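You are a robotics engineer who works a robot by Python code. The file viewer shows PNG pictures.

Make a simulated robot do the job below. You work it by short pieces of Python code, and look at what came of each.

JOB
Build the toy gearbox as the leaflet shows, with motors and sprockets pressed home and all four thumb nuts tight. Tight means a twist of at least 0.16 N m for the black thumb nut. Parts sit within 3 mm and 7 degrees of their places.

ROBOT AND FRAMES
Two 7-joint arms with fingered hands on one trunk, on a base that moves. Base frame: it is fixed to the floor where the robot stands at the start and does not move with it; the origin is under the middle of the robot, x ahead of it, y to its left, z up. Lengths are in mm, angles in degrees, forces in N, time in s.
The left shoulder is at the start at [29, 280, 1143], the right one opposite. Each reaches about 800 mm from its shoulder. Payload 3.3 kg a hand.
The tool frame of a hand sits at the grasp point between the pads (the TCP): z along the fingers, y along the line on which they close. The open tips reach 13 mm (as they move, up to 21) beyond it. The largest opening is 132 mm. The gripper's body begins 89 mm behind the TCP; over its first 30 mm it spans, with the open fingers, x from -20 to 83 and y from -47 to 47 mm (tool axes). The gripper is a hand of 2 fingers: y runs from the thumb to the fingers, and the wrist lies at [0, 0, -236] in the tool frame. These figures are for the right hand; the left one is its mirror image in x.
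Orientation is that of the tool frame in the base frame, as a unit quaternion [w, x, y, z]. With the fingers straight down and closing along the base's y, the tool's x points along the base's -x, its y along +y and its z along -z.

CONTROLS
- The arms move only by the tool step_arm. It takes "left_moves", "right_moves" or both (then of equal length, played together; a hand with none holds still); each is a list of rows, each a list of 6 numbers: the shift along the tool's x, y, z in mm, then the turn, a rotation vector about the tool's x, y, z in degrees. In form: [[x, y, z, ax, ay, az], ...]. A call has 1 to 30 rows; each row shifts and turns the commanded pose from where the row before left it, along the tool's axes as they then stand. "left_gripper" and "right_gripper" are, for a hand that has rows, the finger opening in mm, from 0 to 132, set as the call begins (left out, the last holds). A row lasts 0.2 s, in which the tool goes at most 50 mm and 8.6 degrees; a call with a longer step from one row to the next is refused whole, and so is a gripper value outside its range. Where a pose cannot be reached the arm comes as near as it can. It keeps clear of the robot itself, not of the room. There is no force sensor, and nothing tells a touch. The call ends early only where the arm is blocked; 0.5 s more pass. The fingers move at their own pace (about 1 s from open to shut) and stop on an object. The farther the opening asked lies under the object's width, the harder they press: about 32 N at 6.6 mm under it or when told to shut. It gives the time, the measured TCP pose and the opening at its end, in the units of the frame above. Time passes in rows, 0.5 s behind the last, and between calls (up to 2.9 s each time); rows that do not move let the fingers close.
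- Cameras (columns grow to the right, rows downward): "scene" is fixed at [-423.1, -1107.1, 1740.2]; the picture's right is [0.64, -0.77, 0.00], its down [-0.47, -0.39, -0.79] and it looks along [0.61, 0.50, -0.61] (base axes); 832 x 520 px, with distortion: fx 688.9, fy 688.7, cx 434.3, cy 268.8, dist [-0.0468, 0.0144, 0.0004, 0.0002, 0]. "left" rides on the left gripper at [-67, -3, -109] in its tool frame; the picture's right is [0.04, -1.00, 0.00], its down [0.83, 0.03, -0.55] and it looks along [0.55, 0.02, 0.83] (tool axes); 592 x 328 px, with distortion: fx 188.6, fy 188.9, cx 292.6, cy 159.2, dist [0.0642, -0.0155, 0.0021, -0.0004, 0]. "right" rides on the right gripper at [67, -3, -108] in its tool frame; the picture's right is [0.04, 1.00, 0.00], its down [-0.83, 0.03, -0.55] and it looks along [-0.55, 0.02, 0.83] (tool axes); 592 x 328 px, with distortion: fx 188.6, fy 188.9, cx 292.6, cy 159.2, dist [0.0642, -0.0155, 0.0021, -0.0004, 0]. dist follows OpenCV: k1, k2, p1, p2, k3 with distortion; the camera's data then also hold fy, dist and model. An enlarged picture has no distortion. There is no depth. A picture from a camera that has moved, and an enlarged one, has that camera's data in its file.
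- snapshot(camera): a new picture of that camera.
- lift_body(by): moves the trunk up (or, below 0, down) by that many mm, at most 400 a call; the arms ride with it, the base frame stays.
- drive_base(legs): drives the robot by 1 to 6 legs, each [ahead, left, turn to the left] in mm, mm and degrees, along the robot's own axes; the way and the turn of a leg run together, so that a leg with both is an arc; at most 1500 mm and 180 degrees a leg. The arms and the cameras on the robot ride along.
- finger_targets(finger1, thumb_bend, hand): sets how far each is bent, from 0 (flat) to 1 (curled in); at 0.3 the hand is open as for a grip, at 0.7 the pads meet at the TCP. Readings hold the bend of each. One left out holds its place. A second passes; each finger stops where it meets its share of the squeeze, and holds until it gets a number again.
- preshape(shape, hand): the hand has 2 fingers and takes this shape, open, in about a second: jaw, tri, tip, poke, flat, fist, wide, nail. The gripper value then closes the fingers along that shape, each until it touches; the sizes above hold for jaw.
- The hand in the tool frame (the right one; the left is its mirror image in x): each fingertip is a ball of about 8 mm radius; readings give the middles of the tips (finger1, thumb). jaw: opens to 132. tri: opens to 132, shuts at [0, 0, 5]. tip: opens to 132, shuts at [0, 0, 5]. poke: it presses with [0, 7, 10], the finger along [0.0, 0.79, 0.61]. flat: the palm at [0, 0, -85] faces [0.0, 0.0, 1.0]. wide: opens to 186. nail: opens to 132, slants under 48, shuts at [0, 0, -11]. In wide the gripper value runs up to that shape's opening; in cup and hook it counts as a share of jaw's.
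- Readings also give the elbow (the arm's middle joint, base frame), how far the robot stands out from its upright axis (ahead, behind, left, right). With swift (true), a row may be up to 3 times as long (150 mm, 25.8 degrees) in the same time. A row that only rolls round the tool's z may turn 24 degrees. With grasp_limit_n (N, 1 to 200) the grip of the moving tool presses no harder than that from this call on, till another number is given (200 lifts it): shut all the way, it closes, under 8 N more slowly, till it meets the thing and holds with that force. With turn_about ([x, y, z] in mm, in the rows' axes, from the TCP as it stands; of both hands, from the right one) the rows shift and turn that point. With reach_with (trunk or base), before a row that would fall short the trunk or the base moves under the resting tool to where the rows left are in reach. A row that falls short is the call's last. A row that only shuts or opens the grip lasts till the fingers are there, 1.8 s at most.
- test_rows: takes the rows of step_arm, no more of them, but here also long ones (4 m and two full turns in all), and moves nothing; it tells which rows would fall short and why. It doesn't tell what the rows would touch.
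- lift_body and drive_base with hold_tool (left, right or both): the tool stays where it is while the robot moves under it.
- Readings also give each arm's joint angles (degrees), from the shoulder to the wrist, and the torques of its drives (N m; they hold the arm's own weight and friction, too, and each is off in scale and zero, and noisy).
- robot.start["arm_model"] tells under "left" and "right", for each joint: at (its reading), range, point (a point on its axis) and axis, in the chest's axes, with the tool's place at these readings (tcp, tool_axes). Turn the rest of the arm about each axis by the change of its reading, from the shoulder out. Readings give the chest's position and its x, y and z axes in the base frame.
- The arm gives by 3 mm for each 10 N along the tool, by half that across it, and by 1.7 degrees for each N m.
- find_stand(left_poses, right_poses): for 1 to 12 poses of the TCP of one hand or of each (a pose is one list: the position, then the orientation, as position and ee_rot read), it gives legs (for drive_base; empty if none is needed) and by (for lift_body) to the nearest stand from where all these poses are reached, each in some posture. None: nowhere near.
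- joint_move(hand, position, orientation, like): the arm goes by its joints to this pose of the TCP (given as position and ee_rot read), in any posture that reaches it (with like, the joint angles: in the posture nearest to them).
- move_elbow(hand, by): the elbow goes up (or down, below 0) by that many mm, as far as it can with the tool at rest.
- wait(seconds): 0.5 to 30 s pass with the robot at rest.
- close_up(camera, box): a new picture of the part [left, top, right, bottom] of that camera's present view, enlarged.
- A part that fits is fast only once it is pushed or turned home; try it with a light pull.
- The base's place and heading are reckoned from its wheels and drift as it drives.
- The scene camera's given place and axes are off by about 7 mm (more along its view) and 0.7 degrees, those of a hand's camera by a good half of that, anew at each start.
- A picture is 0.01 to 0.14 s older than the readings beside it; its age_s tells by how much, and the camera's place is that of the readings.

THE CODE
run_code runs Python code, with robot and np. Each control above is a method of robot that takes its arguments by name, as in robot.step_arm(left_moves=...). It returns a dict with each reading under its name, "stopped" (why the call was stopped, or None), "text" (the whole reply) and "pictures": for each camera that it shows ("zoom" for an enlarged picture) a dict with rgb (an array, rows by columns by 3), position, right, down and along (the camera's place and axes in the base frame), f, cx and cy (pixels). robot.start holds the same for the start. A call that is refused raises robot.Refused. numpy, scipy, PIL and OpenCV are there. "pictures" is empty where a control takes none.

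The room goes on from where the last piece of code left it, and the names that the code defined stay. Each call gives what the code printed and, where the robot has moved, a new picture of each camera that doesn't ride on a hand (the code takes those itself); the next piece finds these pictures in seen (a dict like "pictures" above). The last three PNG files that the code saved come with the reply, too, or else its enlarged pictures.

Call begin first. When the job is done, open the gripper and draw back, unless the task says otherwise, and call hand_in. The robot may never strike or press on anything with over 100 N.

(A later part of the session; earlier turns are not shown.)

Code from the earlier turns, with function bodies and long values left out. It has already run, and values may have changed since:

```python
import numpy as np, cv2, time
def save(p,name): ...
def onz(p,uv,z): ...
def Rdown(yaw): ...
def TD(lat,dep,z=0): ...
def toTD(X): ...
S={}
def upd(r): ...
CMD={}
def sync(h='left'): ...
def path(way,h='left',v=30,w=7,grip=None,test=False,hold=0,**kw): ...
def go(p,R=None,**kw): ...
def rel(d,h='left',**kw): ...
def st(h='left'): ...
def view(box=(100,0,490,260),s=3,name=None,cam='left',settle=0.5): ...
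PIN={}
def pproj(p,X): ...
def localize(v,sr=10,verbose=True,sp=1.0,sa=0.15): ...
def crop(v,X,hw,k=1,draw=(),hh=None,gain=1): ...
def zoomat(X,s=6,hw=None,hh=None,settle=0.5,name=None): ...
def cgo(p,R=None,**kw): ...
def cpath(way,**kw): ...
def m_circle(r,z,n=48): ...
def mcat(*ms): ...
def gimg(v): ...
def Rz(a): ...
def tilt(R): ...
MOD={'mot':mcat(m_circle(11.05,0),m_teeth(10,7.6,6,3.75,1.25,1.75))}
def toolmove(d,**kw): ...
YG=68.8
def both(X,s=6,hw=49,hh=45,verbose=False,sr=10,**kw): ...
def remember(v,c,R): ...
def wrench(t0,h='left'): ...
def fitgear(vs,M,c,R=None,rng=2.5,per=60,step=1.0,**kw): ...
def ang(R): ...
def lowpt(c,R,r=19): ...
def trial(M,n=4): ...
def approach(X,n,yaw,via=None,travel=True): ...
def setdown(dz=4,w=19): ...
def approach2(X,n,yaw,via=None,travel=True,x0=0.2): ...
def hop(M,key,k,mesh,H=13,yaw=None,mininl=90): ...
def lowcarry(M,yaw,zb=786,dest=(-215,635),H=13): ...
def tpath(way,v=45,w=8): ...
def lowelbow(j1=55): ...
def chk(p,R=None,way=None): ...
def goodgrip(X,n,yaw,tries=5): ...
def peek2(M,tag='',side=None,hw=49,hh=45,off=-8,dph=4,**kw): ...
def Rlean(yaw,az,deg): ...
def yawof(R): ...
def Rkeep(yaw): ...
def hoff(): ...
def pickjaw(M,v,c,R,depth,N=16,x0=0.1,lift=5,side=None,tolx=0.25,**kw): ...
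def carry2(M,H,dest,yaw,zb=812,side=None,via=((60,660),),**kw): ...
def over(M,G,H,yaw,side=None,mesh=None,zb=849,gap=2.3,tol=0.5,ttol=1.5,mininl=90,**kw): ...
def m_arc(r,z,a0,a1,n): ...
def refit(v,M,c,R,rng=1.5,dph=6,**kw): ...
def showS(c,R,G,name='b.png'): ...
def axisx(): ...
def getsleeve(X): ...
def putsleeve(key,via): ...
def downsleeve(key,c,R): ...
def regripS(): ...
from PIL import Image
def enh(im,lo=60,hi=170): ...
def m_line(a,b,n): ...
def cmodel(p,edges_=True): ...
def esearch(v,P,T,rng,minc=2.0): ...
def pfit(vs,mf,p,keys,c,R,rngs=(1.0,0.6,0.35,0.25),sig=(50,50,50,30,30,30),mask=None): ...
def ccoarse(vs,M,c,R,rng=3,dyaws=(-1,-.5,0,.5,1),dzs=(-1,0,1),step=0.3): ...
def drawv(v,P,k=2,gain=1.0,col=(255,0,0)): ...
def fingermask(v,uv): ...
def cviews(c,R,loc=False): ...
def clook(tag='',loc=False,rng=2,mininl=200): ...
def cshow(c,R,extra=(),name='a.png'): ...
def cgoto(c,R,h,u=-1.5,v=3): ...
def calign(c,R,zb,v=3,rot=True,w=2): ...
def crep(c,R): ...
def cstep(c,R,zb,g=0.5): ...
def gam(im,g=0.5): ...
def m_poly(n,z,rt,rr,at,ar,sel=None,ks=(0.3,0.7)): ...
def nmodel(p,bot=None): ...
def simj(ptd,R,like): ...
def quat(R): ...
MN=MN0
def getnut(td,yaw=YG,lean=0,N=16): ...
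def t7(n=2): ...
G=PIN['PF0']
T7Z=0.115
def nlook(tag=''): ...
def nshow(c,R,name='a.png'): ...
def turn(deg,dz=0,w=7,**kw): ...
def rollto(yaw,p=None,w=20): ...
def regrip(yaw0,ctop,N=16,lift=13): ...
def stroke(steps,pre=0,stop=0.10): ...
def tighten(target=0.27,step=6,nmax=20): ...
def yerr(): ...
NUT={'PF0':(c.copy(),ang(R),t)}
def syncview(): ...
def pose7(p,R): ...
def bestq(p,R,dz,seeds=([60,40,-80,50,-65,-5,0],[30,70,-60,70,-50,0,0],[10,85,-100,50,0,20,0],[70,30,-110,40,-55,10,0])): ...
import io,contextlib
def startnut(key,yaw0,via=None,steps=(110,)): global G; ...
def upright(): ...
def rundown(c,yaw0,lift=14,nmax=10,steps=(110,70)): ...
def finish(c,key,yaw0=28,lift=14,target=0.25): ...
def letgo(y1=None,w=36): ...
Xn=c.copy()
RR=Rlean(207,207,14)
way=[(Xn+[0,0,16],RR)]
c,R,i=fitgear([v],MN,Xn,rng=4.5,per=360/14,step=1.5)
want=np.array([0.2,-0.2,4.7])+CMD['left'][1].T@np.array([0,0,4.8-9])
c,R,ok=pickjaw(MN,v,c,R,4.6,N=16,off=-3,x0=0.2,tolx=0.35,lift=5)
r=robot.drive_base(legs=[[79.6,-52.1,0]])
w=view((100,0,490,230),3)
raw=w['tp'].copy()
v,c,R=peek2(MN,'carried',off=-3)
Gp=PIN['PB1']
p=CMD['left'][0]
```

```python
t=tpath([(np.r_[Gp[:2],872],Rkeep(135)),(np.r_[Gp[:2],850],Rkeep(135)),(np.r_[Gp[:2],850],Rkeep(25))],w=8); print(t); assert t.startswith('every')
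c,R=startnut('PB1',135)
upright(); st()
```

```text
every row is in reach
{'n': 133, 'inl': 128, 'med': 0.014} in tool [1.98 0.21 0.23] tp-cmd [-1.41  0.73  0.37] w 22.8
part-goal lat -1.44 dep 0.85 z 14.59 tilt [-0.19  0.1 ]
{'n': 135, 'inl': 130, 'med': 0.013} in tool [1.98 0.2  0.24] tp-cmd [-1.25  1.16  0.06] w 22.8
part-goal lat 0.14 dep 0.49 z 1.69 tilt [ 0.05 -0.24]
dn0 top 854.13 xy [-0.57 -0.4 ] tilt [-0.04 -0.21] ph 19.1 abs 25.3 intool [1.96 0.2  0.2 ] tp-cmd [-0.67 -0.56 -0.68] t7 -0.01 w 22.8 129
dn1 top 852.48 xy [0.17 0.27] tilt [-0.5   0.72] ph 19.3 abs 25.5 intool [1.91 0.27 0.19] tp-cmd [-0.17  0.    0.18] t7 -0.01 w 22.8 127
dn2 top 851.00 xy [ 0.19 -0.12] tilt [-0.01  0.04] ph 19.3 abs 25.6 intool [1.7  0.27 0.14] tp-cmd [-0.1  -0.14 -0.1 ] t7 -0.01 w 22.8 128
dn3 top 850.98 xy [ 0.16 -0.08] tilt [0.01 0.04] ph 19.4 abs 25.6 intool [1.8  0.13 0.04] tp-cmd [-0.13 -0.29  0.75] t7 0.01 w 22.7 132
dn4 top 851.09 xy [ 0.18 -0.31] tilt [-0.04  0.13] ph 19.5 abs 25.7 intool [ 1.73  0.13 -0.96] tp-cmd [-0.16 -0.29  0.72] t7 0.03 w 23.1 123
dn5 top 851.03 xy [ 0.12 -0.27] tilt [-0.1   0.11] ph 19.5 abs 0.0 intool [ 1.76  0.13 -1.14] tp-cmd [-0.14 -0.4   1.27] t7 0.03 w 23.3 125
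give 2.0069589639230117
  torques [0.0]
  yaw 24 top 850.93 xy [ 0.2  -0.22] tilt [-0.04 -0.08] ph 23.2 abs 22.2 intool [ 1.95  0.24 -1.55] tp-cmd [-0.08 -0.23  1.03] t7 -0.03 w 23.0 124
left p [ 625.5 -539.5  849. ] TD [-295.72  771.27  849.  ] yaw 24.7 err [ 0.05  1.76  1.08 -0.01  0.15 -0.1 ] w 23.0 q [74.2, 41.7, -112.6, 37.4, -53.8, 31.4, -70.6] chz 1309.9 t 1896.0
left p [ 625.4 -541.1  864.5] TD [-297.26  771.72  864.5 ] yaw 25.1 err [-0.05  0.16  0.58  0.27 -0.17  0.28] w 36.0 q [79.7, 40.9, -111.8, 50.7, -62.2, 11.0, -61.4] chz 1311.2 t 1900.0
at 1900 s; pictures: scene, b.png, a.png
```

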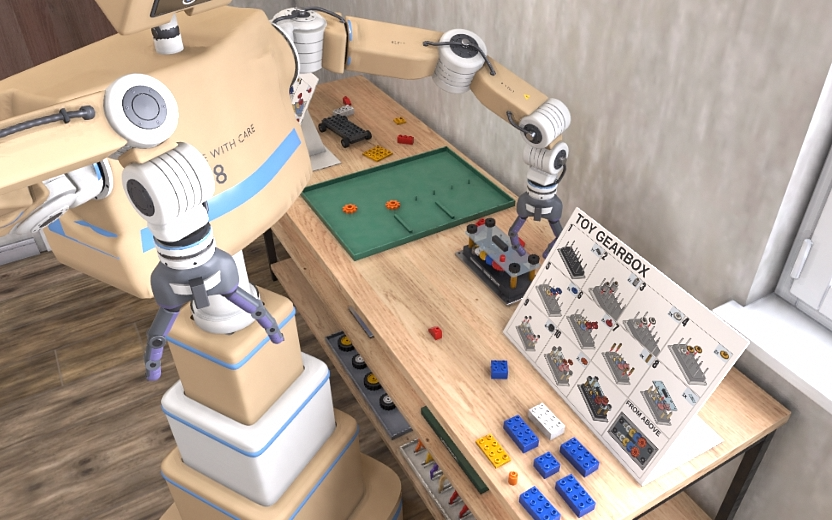

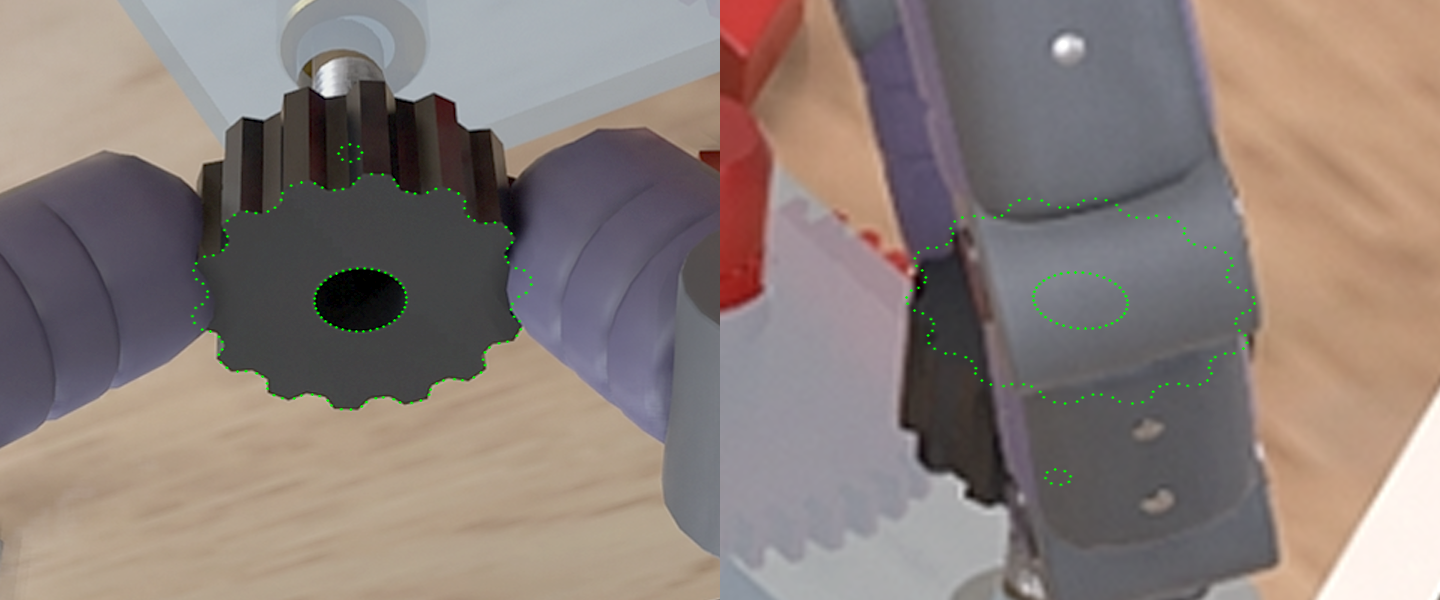

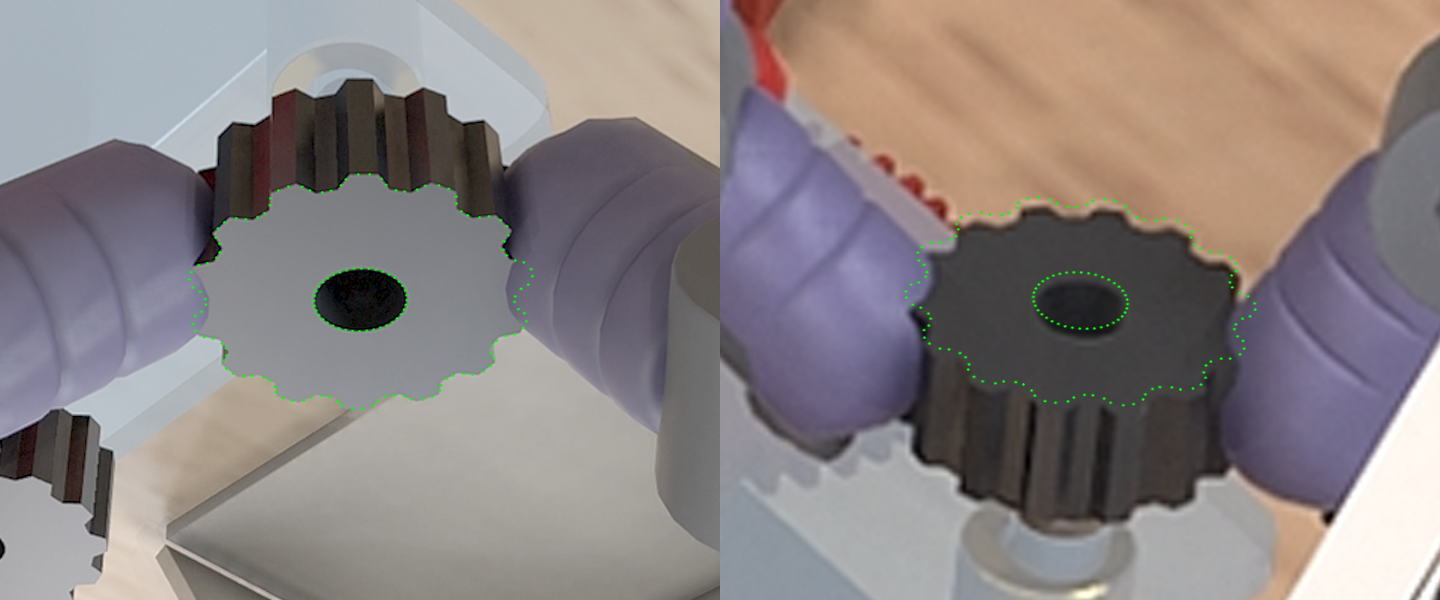

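```python
OPENW=33
def regrip(yaw0,ctop,N=16,lift=13):
    toolmove([0,0,0],grip=OPENW); 
    if lift: rel([0,0,lift],v=7)
    rollto(yaw0)
    off=S['off']; tgt=np.r_[G[:2],ctop]-Rdown(yaw0)@np.array([0.1,-0.3,0.1])
    go(tgt-off,Rdown(yaw0),v=6)
    S['held']=(np.array([0.1,-0.3,0.1]),Rdown(yaw0).T@S['Rn'])
    for k in range(4):
        c,R,i=nlook(' open'); assert i['inl']>80
        d=S['held'][0]-[0.1,-0.3,0.1]; S['off']=S['tp']-CMD['left'][0]
        if abs(d[0])<0.5 and abs(d[1])<0.8 and abs(d[2])<0.7: break
        toolmove(d,v=2); S['held']=(np.array([0.1,-0.3,0.1]),S['held'][1])
    toolmove([0,0,0],grip=0,grasp_limit_n=N); upd(robot.wait(seconds=0.5))
    return c,R
c,R=rundown(c,135,steps=(110,66))
c,R,y1,tt=finish(c,'PB1',yaw0=32); print(S['yawu'],tt); st()
```

```text
torques [-0.06, -0.04]
  yaw -41 top 850.32 xy [ 0.15 -0.4 ] tilt [ 0.06 -0.04] ph 16.7 abs 1.7 intool [ 1.09 -0.61 -0.51] tp-cmd [-0.18 -0.56  0.26] t7 -0.03 w 19.5 126
  torques [0.01, -0.06]
  yaw -41 top 850.05 xy [ 0.12 -0.25] tilt [ 0.05 -0.23] ph 19.6 abs 4.5 intool [ 0.26  0.44 -0.52] tp-cmd [0.83 1.44 0.72] t7 -0.01 w 20.3 122
  torques [-0.04, -0.04]
  yaw -41 top 849.57 xy [ 0.17 -0.28] tilt [ 0.13 -0.26] ph 21.2 abs 6.5 intool [-0.13 -0.09 -0.48] tp-cmd [0.11 1.54 1.31] t7 -0.01 w 19.3 124
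  torques [-0.04, 0.03]
  yaw -41 top 849.08 xy [ 0.27 -0.32] tilt [ 0.24 -0.28] ph 5.8 abs 16.7 intool [-0.13 -0.57 -0.59] tp-cmd [0.62 0.95 1.98] t7 -0.03 w 20.0 124
  torques [-0.01, -0.04]
  yaw -41 top 848.37 xy [ 0.21 -0.43] tilt [ 0.07 -0.01] ph 11.4 abs 22.3 intool [-0.05 -0.16 -0.03] tp-cmd [-0.31  0.92  2.7 ] t7 0.00 w 19.1 129
  torques [-0.04, -0.06]
  yaw -41 top 847.95 xy [ 0.2  -0.44] tilt [ 0.08 -0.11] ph 14.8 abs 0.1 intool [ 0.29 -1.78  0.14] tp-cmd [-0.4   1.39  3.05] t7 -0.03 w 17.8 124
  torques [0.01, -0.04]
  yaw -41 top 847.46 xy [ 0.31 -0.42] tilt [ 0.11 -0.06] ph 17.0 abs 2.2 intool [-0.21  0.05 -0.14] tp-cmd [-0.38  1.47  3.22] t7 -0.01 w 19.3 130
  torques [-0.01, -0.18]
  yaw -41 top 847.16 xy [ 0.25 -0.41] tilt [ 0.09 -0.16] ph 9.5 abs 20.9 intool [ 0.02 -0.27 -0.03] tp-cmd [-0.39  1.06  4.07] t7 -0.15 w 17.5 113
  yaw 23 T=0.145 top 847.07 xy [ 0.14 -0.34] tilt [-0.1  -0.17] ph 19.7 abs 18.1 intool [-0.08  0.25 -0.55] tp-cmd [-1.03  1.64  3.66] t7 -0.17 w 20.9 120
  yaw 14 T=0.200 top 847.01 xy [ 0.16 -0.38] tilt [ 0.01 -0.2 ] ph 20.5 abs 9.7 intool [-0.06  0.23 -0.49] tp-cmd [-0.98  1.61  3.66] t7 -0.20 w 20.9 121
  yaw 5 T=0.200 top 847.05 xy [ 0.12 -0.35] tilt [-0.02 -0.2 ] ph 21.2 abs 1.6 intool [-0.07  0.22 -0.51] tp-cmd [-1.02  1.62  3.69] t7 -0.21 w 20.9 123
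  yaw -4 T=0.255 top 847.16 xy [ 0.14 -0.34] tilt [ 0.02 -0.31] ph 21.9 abs 19.0 intool [-0.11  0.23 -0.58] tp-cmd [-1.02  1.6   3.72] t7 -0.24 w 20.9 119
-4 0.24833333333333335
left p [ 623.1 -541.5  845.8] TD [-298.42  769.69  845.8 ] yaw -2.9 err [ 0.76 -1.1   2.94  0.46 -0.02  1.14] w 20.9 q [78.3, 37.8, -117.3, 47.0, -57.3, 15.2, -87.4] chz 1313.1 t 2050.1
at 2050 s; pictures: scene, a.png
```

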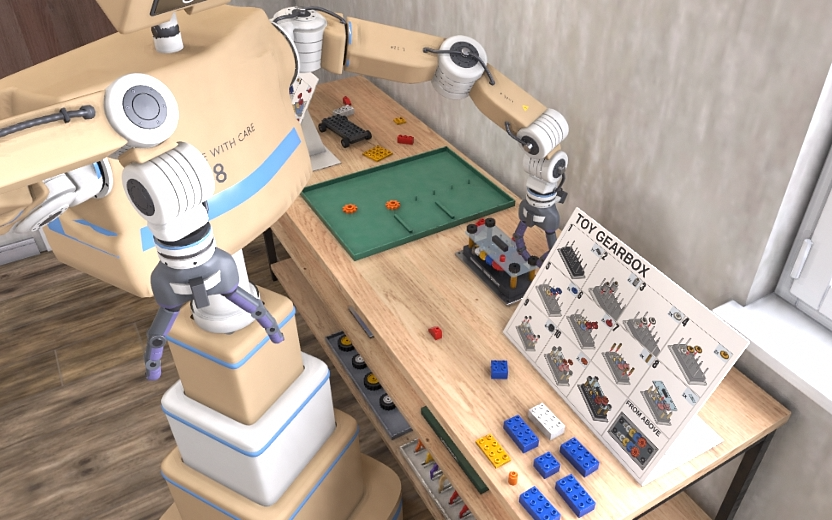

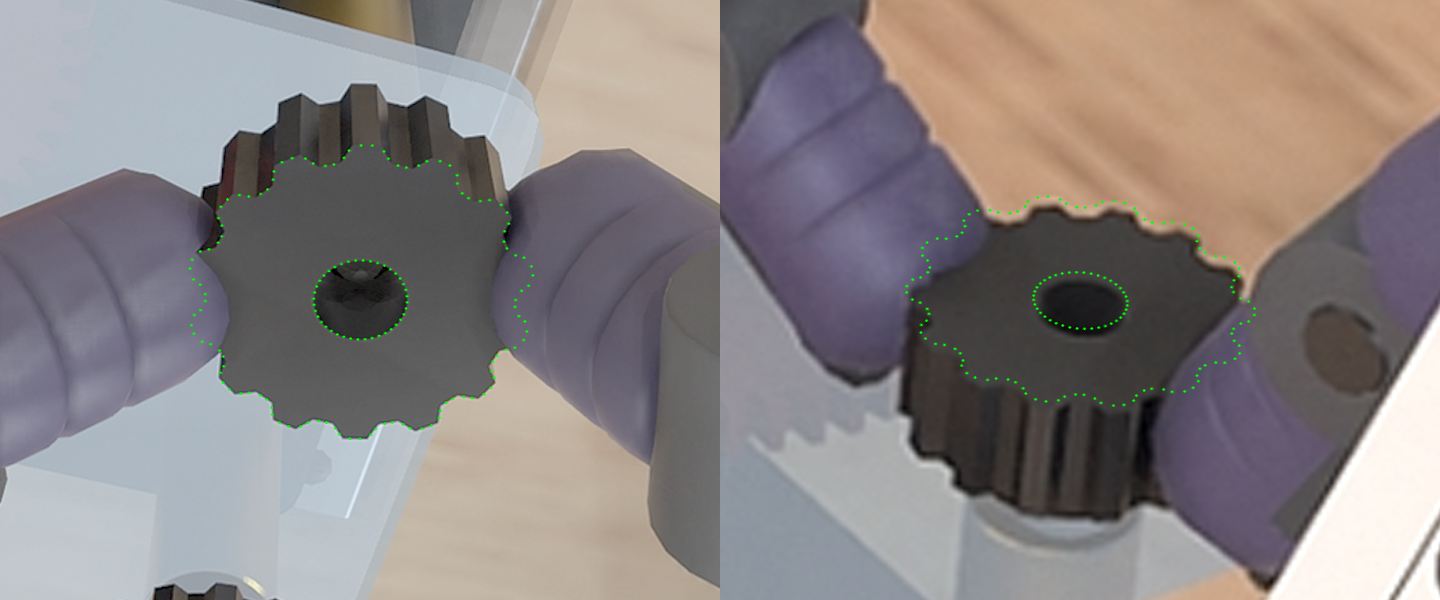

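```python
c,R,t=tighten(0.0,step=7); y1=yerr(); NUT['PB1']=(c.copy(),ang(R),t)
c,R=letgo(y1,w=33); NUT['PB1']=(c.copy(),ang(R),t)
def recheck(key):
    global G
    G=PIN[key]; rollto(28); cgo(np.r_[G[:2],872],Rdown(28),v=15); S['Rn']=Rz(NUT[key][1]); S['off']=np.zeros(3)
    with contextlib.redirect_stdout(io.StringIO()): c,R=regrip(28,847.0,N=40,lift=0); c,R,i=nlook()
    a0=ang(R); print(key,'top %.2f'%c[2],'phase now %.1f, when tightened %.1f'%(a0%(360/14),NUT[key][1]%(360/14)))
    for k in range(6):
        turn(-2.5,0,w=2); S['yawu']-=2.5; t=-(np.mean(t7(3))-T7Z)
        with contextlib.redirect_stdout(io.StringIO()): c,R,i=nlook()
        print('   T %.3f nut turned %.1f'%(t,-((ang(R)-a0+180/14)%(360/14)-180/14)))
        if t>0.215: break
    with contextlib.redirect_stdout(io.StringIO()): c,R=letgo(w=33)
    NUT[key]=(c.copy(),ang(R),t)
for key in ('PF1','PF0','PB0'): recheck(key)
save(S['wz'][0],'a.png'); st()
```

```text
yaw -11 T=0.270 top 847.16 xy [ 0.14 -0.37] tilt [-0.02 -0.27] ph 22.6 abs 12.7 intool [-0.14  0.28 -0.58] tp-cmd [-1.07  1.55  3.72] t7 -0.27 w 20.9 118
released top 846.97 xy [ 0.09 -0.41] tilt [-0.  -0.2] ph 23.9 abs 13.5 intool [-0.23 -0.16  0.01] tp-cmd [-0.71  1.34  4.13] t7 0.00 w 33.5 141
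spring-back 0.49 deg [0.12, 0.12]
PF1 top 845.14 phase now 14.7, when tightened 8.3
   T 0.258 nut turned 9.0
PF0 top 847.05 phase now 11.6, when tightened 13.5
   T 0.088 nut turned 0.0
   T 0.158 nut turned 0.4
   T 0.225 nut turned 0.7
PB0 top 847.00 phase now 24.2, when tightened 23.3
   T 0.038 nut turned 0.0
   T 0.118 nut turned 0.2
   T 0.188 nut turned 0.6
   T 0.088 nut turned 0.5
   T 0.172 nut turned 0.6
   T 0.212 nut turned 0.8
left p [ 685.3 -383.2  872.4] TD [-128.41  774.59  872.4 ] yaw 13.1 err [ 0.8   2.72  0.82 -0.05 -0.07  0.09] w 31.6 q [74.0, 74.1, -103.6, 82.5, -60.4, -0.8, -78.7] chz 1314.6 t 2120.8
at 2121 s; pictures: scene, a.png
```

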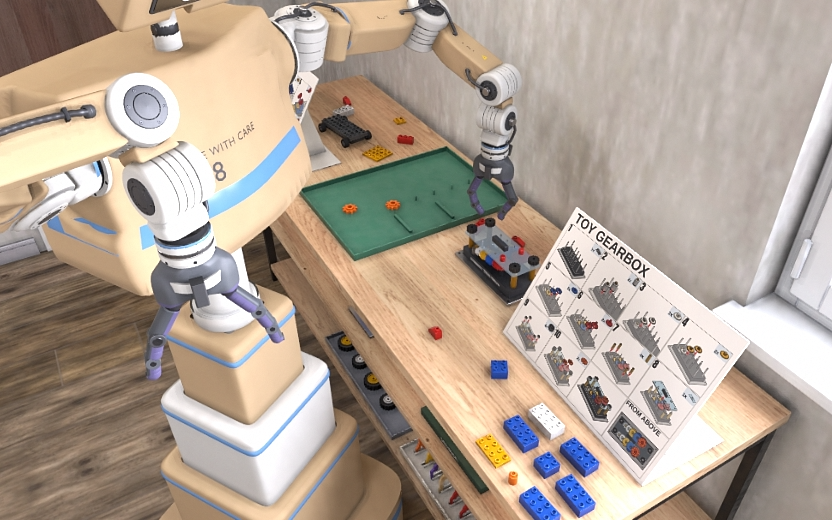

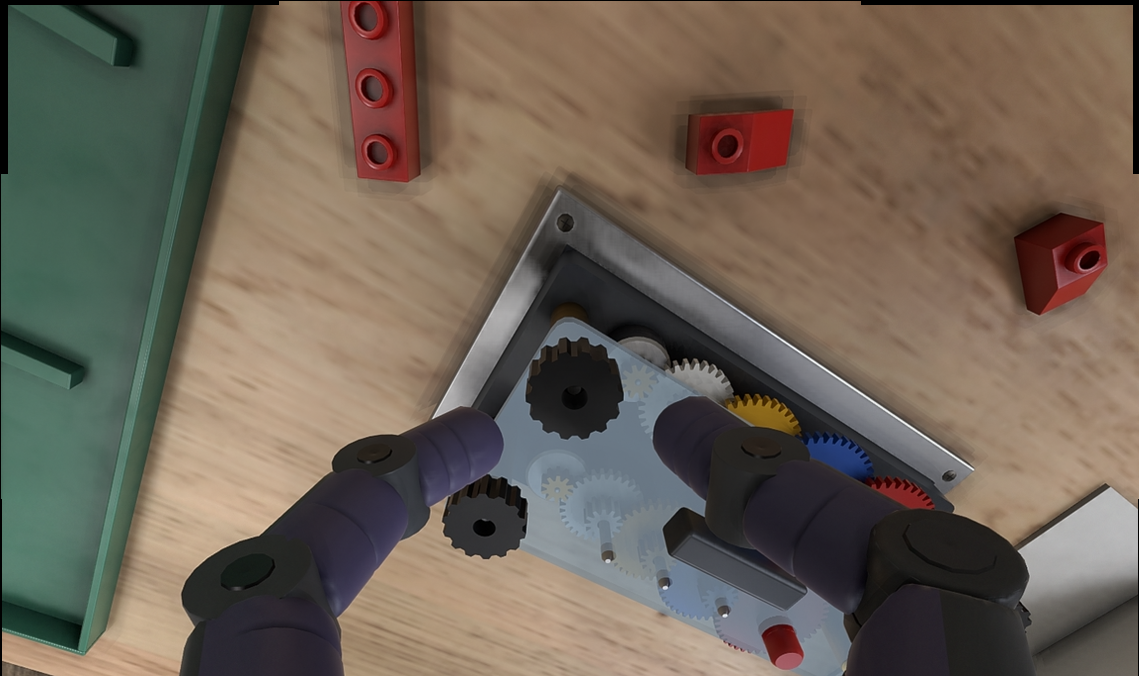

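```python
G=PIN['PF1']; rollto(28); cgo(np.r_[G[:2],872],Rdown(28),v=15); st()
w,z=both(np.r_[G[:2],847],verbose=True); c,R,i=fitgear([z],MN,np.r_[G[:2],847],rng=3,per=360/14,step=1.0); print(toTD(c-G)[:2],c[2],tilt(R),ang(R)%(360/14),i,'tp-cmd',toTD(z['tp']-CMD['left'][0]))
S['wz']=(w,z,None); nshow(c,R); syncview(); S['Rn']=R; print(NUT['PF1'])
```

```text
left p [ 575.7 -523.6  871.9] TD [-297.63  719.03  871.9 ] yaw 27.9 err [-1.8   0.42 -0.1  -0.06 -0.25 -0.09] w 31.6 q [76.9, 46.9, -101.1, 70.5, -67.0, -2.1, -48.6] chz 1313.4 t 2124.3
loc n=191 [ 0.96 -0.55 -0.29  0.04  0.02 -0.06] med 0.15 tp-cmd [-1.14  0.54 -0.39]
[0.31 0.31] 846.6803425319562 [ 0.03 -0.08] 9.389835196978833 {'n': 143, 'inl': 134, 'med': 0.017} tp-cmd [ 0.12 -1.25 -0.39]
(array([ 577.82, -523.96,  846.78]), np.float64(-16.437532365485147), np.float64(0.25833333333333336))
at 2125 s; pictures: scene, a.png
```

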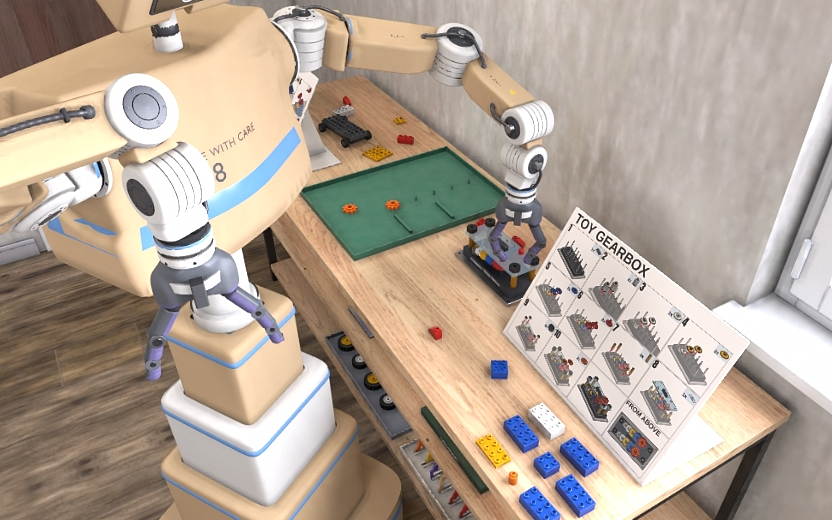

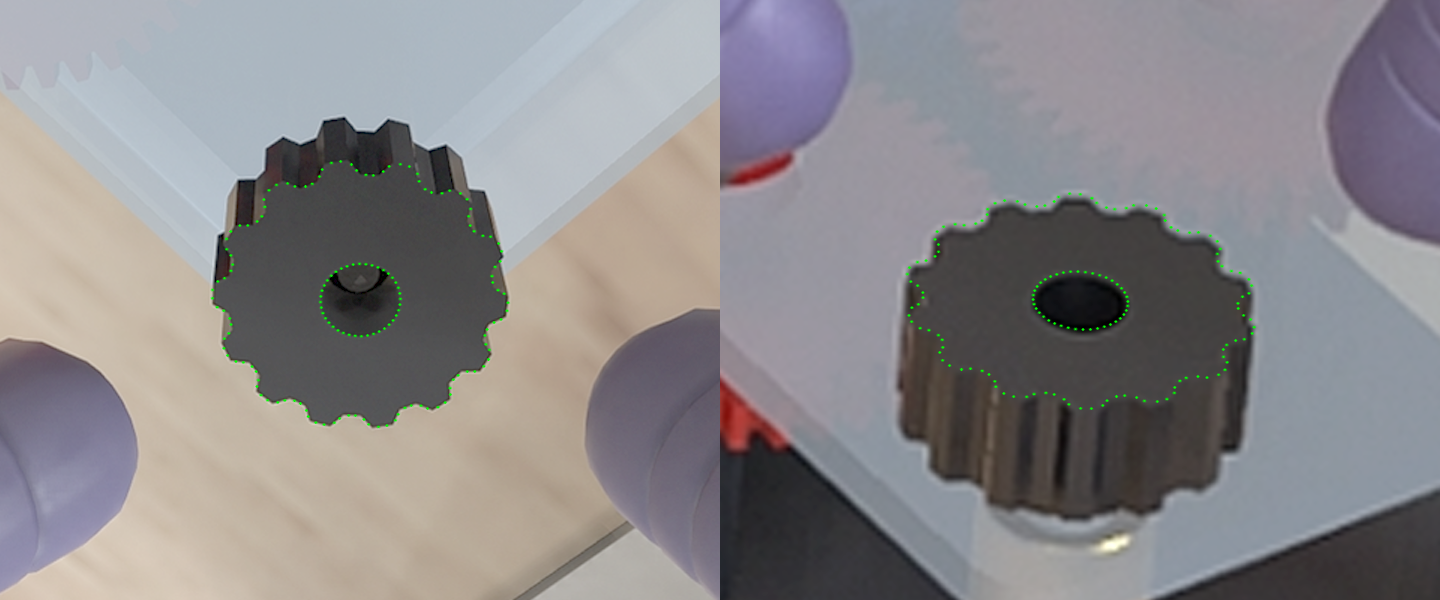

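```python
c,R=regrip(28,847.0,N=40,lift=0); c,R,i=nlook('closed'); a0=ang(R)
if i['inl']>100:
    for k in range(6):
        turn(-2.5,0,w=2); S['yawu']-=2.5; t=-(np.mean(t7(3))-T7Z); c,R,i=nlook('T %.3f'%t)
        if t>0.215: break
else: nshow(c,R,'b.png')
c,R=letgo(w=33); NUT['PF1']=(c.copy(),ang(R),t); save(S['wz'][0],'a.png')
```

```text
open top 846.80 xy [0.27 0.33] tilt [-0.06  0.03] ph 6.8 abs 9.3 intool [-0.35 -0.21  0.4 ] tp-cmd [-0.12  0.09  0.1 ] t7 0.00 w 31.6 138
closed top 846.91 xy [0.29 0.29] tilt [-0.04 -0.08] ph 6.7 abs 9.3 intool [-0.12  0.01 -0.48] tp-cmd [-0.08  0.37 -0.67] t7 -0.06 w 20.0 119
T 0.162 top 846.81 xy [0.25 0.23] tilt [ 0.09 -0.01] ph 8.6 abs 8.9 intool [-0.07  0.05 -0.29] tp-cmd [-0.12  0.38 -0.57] t7 -0.15 w 20.0 121
T 0.118 top 846.83 xy [0.3  0.32] tilt [ 0.01 -0.01] ph 11.4 abs 8.9 intool [-0.95  0.1  -0.27] tp-cmd [-0.71 -0.14 -0.53] t7 -0.11 w 20.0 121
T 0.155 top 846.82 xy [0.29 0.26] tilt [-0.09 -0.  ] ph 13.8 abs 8.8 intool [-1.28 -0.11 -0.16] tp-cmd [-0.76 -0.59 -0.44] t7 -0.15 w 20.0 118
T 0.215 top 846.93 xy [0.37 0.3 ] tilt [-0.01 -0.02] ph 16.0 abs 8.6 intool [-1.58 -0.21 -0.37] tp-cmd [-0.79 -0.85 -0.55] t7 -0.20 w 20.0 121
T 0.242 top 846.93 xy [0.32 0.25] tilt [ 0.01 -0.08] ph 18.3 abs 8.4 intool [-2.16 -0.23 -0.14] tp-cmd [-1.17 -1.39 -0.31] t7 -0.23 w 20.0 115
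released top 846.82 xy [0.32 0.19] tilt [ 0.   -0.04] ph 19.4 abs 9.1 intool [ 0.05 -0.84  0.02] tp-cmd [ 0.62  0.01 -0.25] t7 0.00 w 35.0 139
at 2145 s; pictures: scene, a.png
```

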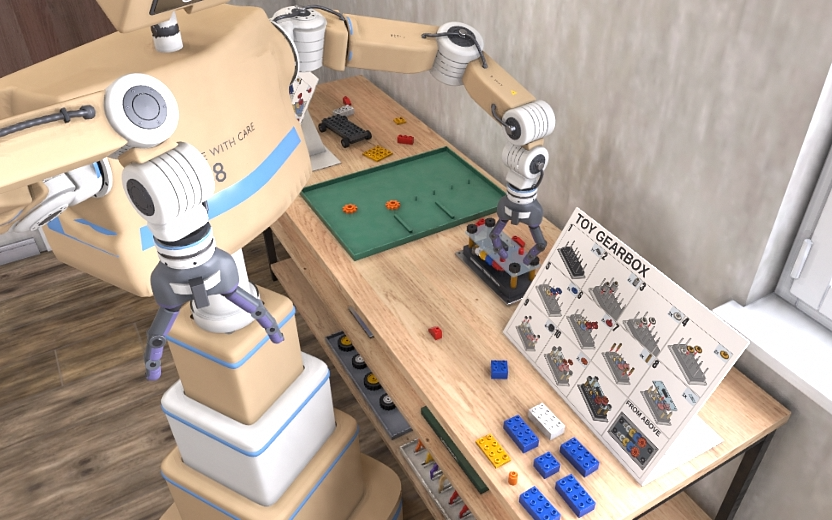

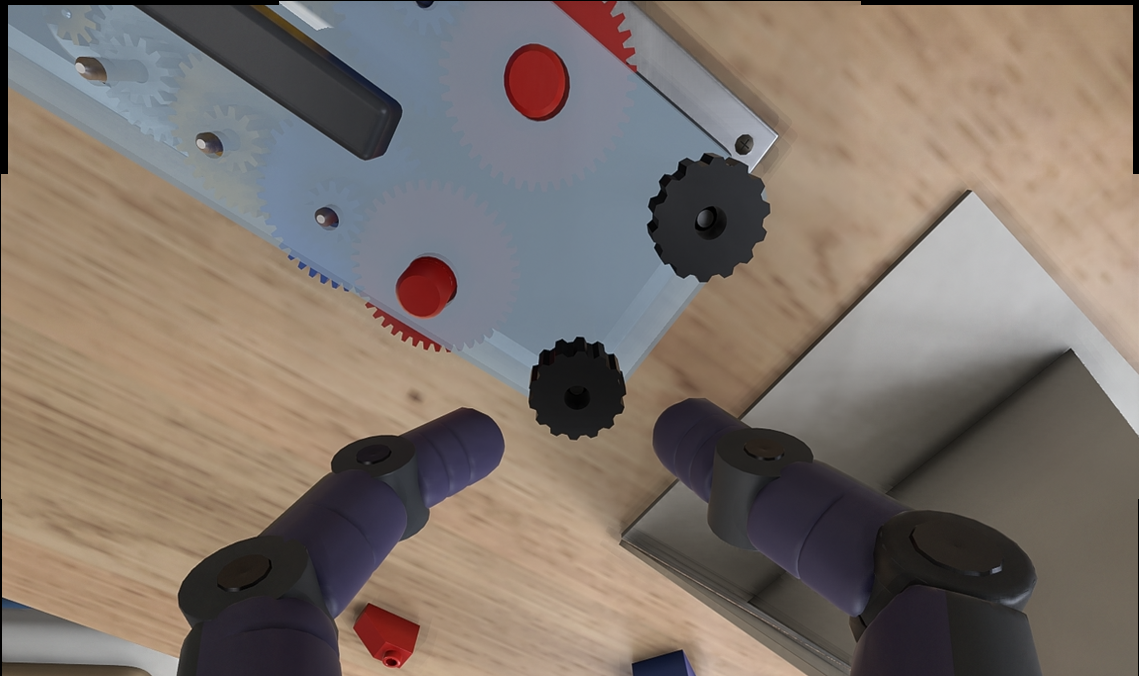

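```python
rollto(YG); cgo(TD(-150,720,890),Rdown(YG)); lowelbow()
X=TD(151.5,668.7,777.5)
way=[(TD(0,690,880),Rdown(YG)),(np.r_[X[:2],845],Rdown(YG)),(X+[0,0,22],Rdown(YG))]
t=tpath(way); print(t); assert t.startswith('every'); cpath(way,grip=36); st()
v1=zoomat(X+[0,0,-5],6,49,45)
b=robot.close_up(camera='scene',box=[332,196,368,220])['pictures']['zoom']['rgb']
Image.fromarray(cv2.resize(v1['rgb'][60:480,80:500],None,fx=2.5,fy=2.5,interpolation=cv2.INTER_CUBIC)).save('a.png'); Image.fromarray(b).save('b.png')
```

```text
left p [ 626.1 -384.3  888.2] TD [-149.5   719.26  888.2 ] yaw 69.1 err [-0.52  0.72 -1.8  -0.32  0.06  0.26] w 34.9 q [35.7, 73.2, -48.7, 97.0, -79.2, -15.0, -14.7] chz 1311.9 t 2148.8
every row is in reach
left p [678.3 -82.7 798.4] TD [151.96 666.21 798.4 ] yaw 69.2 err [-2.19  1.27 -1.1  -0.29  0.22  0.42] w 38.4 q [2.2, 93.8, -97.8, 93.2, 6.2, 0.7, -32.0] chz 1311.7 t 2152.1
at 2153 s; pictures: scene, a.png, b.png
```

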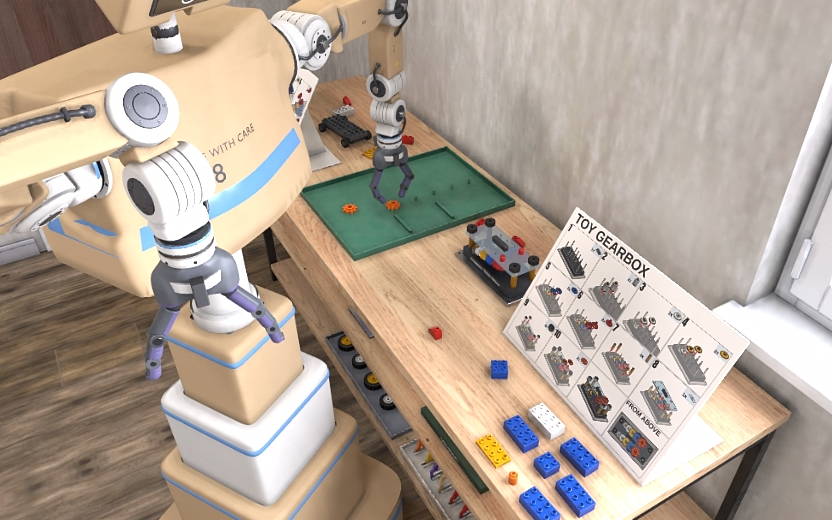

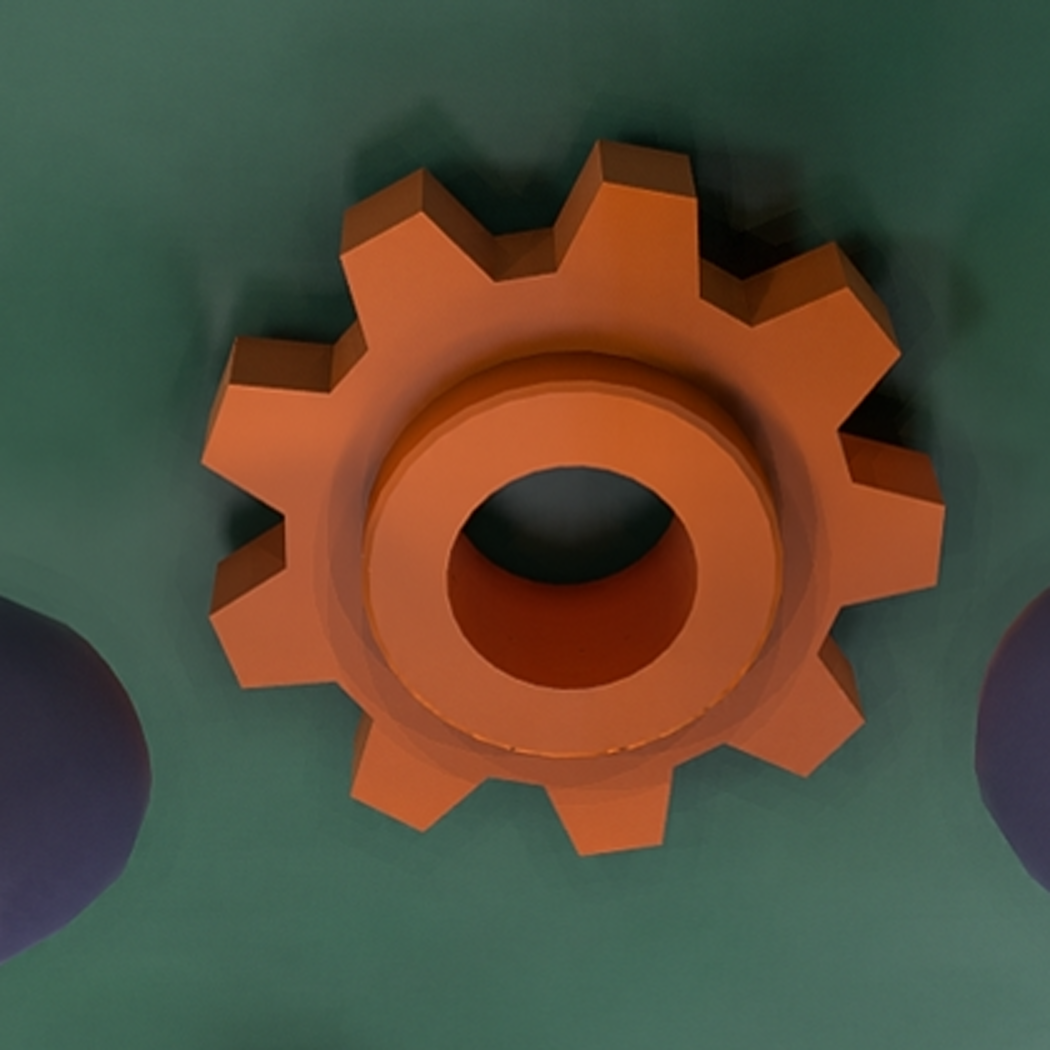

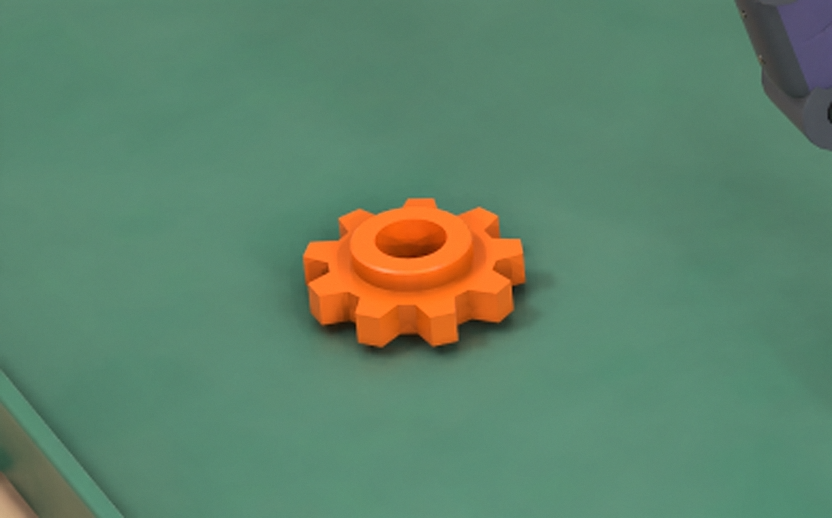

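```python
SP=dict(rt=18.8,rr=14.3,at=6.8,ar=14.0,rb=6.15,rh=9.8,h1=4.0,h2=10.0,H=12.0)
def smodel(p,bot=None):
    L=[m_circle(p['rb'],0,48),m_poly(9,-p['h1'],p['rt'],p['rr'],p['at'],p['ar'],ks=(0.2,0.5,0.8))]
    if bot is not None:
        L.append(m_poly(9,-p['h2'],p['rt'],p['rr'],p['at'],p['ar'],sel=lambda a:abs((a-bot+180)%360-180)<45,ks=(0.2,0.5,0.8)))
        L.append(m_arc(p['rb'],-p['H'],bot+135,bot+225,20))
    return mcat(*L)
v=v1; c,R,i=fitgear([v],smodel(SP),X,rng=4,per=40,step=1.5); print(toTD(c),tilt(R),ang(R),i)
c=onz(v,pproj(v,c[None])[0],777.5); R=Rz(ang(R))
c,R,P2,i=pfit([v],smodel,SP,['rt','rr','at','ar','rb','h1'],c,R,rngs=(1.2,0.8,0.4,0.25),sig=(50,50,0.01,30,30,30)); print(toTD(c),tilt(R),{k:round(float(x),3) for k,x in P2.items()},i)
bot=yawof(v['tR'])-ang(R)
for h2,H0 in ((9,10),(10,12),(11,14)):
    P2['h2']=h2; P2['H']=H0; c_,R_,P3,i=pfit([v],lambda p:smodel(p,bot),P2,['h2','H'],c,R,rngs=(0.8,0.4,0.25),sig=(50,50,0.01,30,30,30)); print('  ',P3['h2'],P3['H'],i)
    if h2==10: best=(c_,R_,dict(P3))
c_,R_,P3=best; save(crop(v,c_+[0,0,-5],190,2.6,[smodel(P3,bot)[0]@R_.T+c_],gain=1.3),'a.png')
```

```text
[152.53 667.67 778.83] [0.06 0.25] 15.871553865882579 {'n': 156, 'inl': 155, 'med': 0.028}
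[151.85 667.68 777.5 ] [0.04 0.23] {'rt': 18.974, 'rr': 14.488, 'at': 6.864, 'ar': 14.059, 'rb': 6.183, 'rh': 9.8, 'h1': 3.984, 'h2': 10.0, 'H': 12.0} {'n': 156, 'inl': 156, 'med': 0.006}
   9.977090764401195 9.934975803420523 {'n': 186, 'inl': 182, 'med': 0.006}
   9.977187142420581 11.30661609090202 {'n': 194, 'inl': 193, 'med': 0.005}
   9.98041637827033 14.313407638306991 {'n': 185, 'inl': 179, 'med': 0.006}
at 2153 s; pictures: a.png
```

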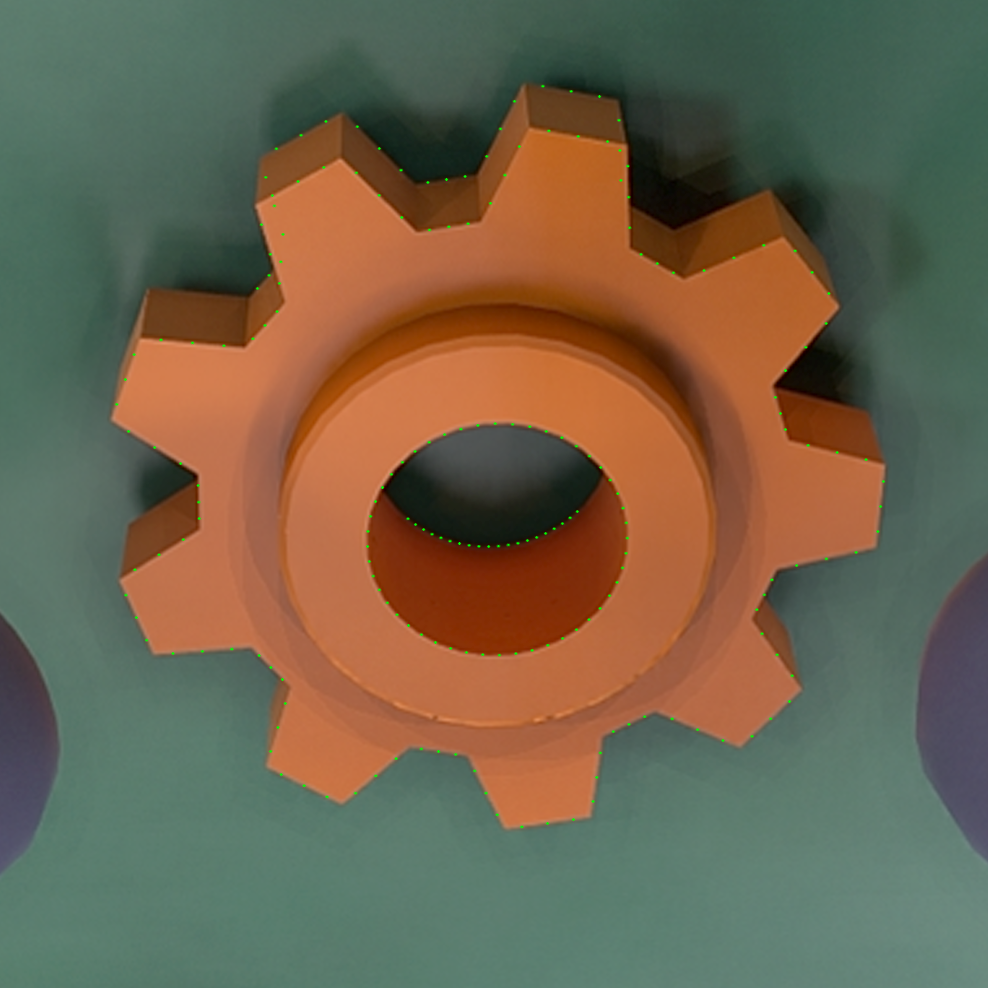

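```python
SP2={k:float(x) for k,x in P3.items()}; MSP=smodel(SP2); MOD['spr']=MSP; HP=12.0
c,R=c_,R_
def toothyaw(R,y0): return y0+((ang(R)+90-y0+10)%20-10)
def downspr(v,c,R,y0=YG):
    yaw=toothyaw(R,y0); print('yaw',yaw); remember(v,c,R)
    p=CMD['left'][0]; dy=yaw-yawof(v['tR']); tgt=c+[0,0,8]; go(p+tgt-v['tp'],Rz(dy)@CMD['left'][1],v=5,grip=46)
    Rt_=Rz(dy)@v['tR']; S['held']=(Rt_.T@(c-tgt),Rt_.T@R)
    v,c,R=peek2(MSP,'above',off=-4,rng=2.5); tq=list(S['left_joint torques'])
    for zt in (3.0,1.5,0.5,-0.5,-1.2):
        h=S['held'][0]; want=np.array([0.2,-0.2,zt]); d=h-want
        if zt<1: d[:2]*=0.5; d[2]=1.0
        toolmove(d,v=1.5); S['held']=(h-d,S['held'][1]); v,c,R=peek2(MSP,'dn %.1f'%zt,off=-4); print('    F',wrench(tq),'cmd z %.1f'%CMD['left'][0][2])
    return v,c,R
v,c,R=downspr(v1,c,R); save(v,'a.png')
```

```text
yaw 65.87865626522229
above [-1.08  0.04  7.44] tilt [-0.03 -0.  ] 156 w 47.6 [[0.0, 31.5, 5.4], [0.5, -31.6, 4.5]] t 2154.0
dn 3.0 [0.44 0.3  3.44] tilt [-0.06  0.05] 154 w 47.6 [[0.0, 31.5, 5.4], [0.5, -31.6, 4.5]] t 2155.6
    F [-0.   -0.15  1.76] cmd z 782.3
dn 1.5 [ 0.87 -0.61  1.51] tilt [0.01 0.09] 155 w 47.4 [[0.0, 31.5, 5.4], [0.5, -31.6, 4.5]] t 2156.8
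    F [ 1.22 -0.16  2.47] cmd z 780.4
dn 0.5 [ 0.85 -0.59  1.83] tilt [0.   0.06] 155 w 46.7 [[0.0, 31.5, 5.4], [0.5, -31.6, 4.5]] t 2157.5
    F [ 0.73 -0.63  4.3 ] cmd z 779.4
dn -0.5 [ 0.54 -0.56  0.97] tilt [0.03 0.02] 154 w 46.9 [[-0.8, 30.3, 3.5], [0.5, -30.4, 3.6]] t 2158.7
    F [ 0.99 -1.35  7.03] cmd z 778.4
dn -1.2 [-0.82 -0.72  0.56] tilt [0.04 0.05] 146 w 37.2 [[0.2, 24.1, 4.9], [0.5, -25.0, 3.5]] t 2159.8
    F [-1.33 -0.05  9.17] cmd z 777.4
at 2160 s; pictures: scene, a.png
```

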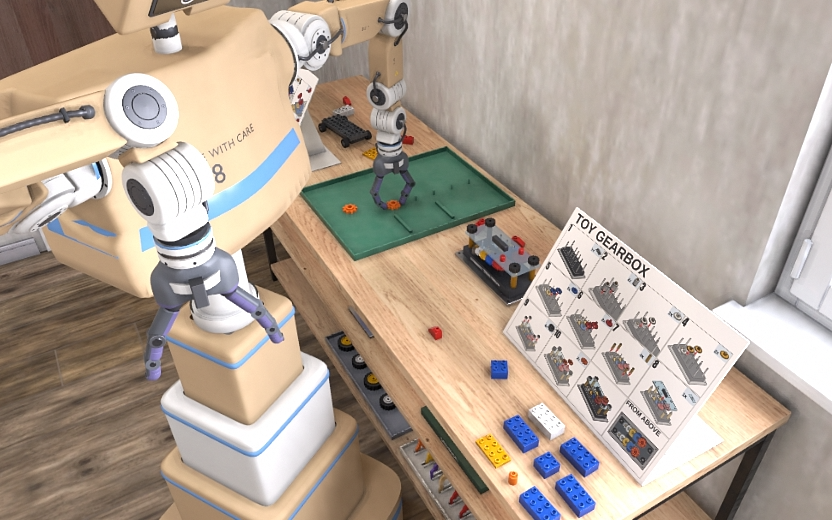

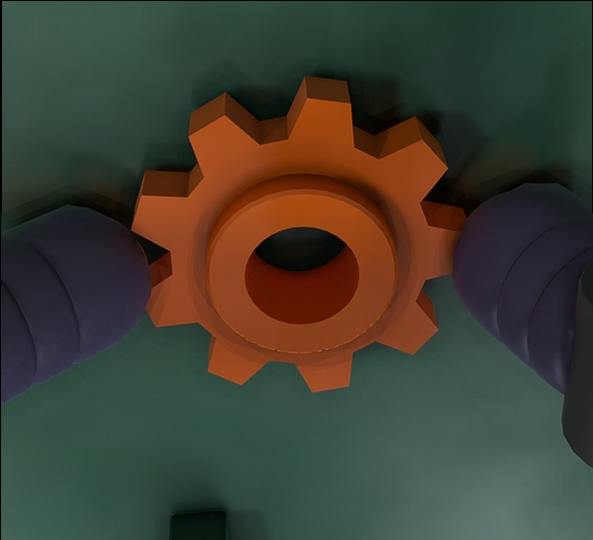

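```python
toolmove([0,0,0],grip=0,grasp_limit_n=18); upd(robot.wait(seconds=0.5)); v,c,R=peek2(MSP,'closed',off=-4); va=v
rel([0,0,7],v=2); v,c,R=peek2(MSP,'lifted',off=-4); print(toTD(c))
for k in range(2):
    p,R0=CMD['left']; path([(p+TD(12,0),Rz(8)@R0),(p,R0)],v=12); upd(robot.wait(seconds=2)); v,c,R=peek2(MSP,'tested',off=-4)
sc=robot.close_up(camera='scene',box=[372,188,414,216])['pictures']['zoom']['rgb']; Image.fromarray(sc).save('b.png'); save(v,'a.png')
```

```text
closed [-0.76 -1.    0.34] tilt [-0.01  0.09] 134 w 33.5 [[0.0, 21.0, 4.3], [0.0, -23.3, 4.1]] t 2161.6
lifted [-3.62 -2.36 -1.13] tilt [-2.39  6.61] 30 w 25.2 [[0.3, 15.1, 2.8], [0.2, -17.8, 2.9]] t 2163.3
[155.31 671.43 782.8 ]
tested [-0.43 -3.45  5.36] tilt [-0.22  1.02] 113 w 25.2 [[0.3, 15.1, 2.8], [0.2, -17.8, 2.9]] t 2166.9
tested [-0.46 -3.48  5.33] tilt [-0.27  1.07] 115 w 25.2 [[0.3, 15.1, 2.8], [0.2, -17.8, 2.9]] t 2170.5
at 2170 s; pictures: scene, b.png, a.png
```

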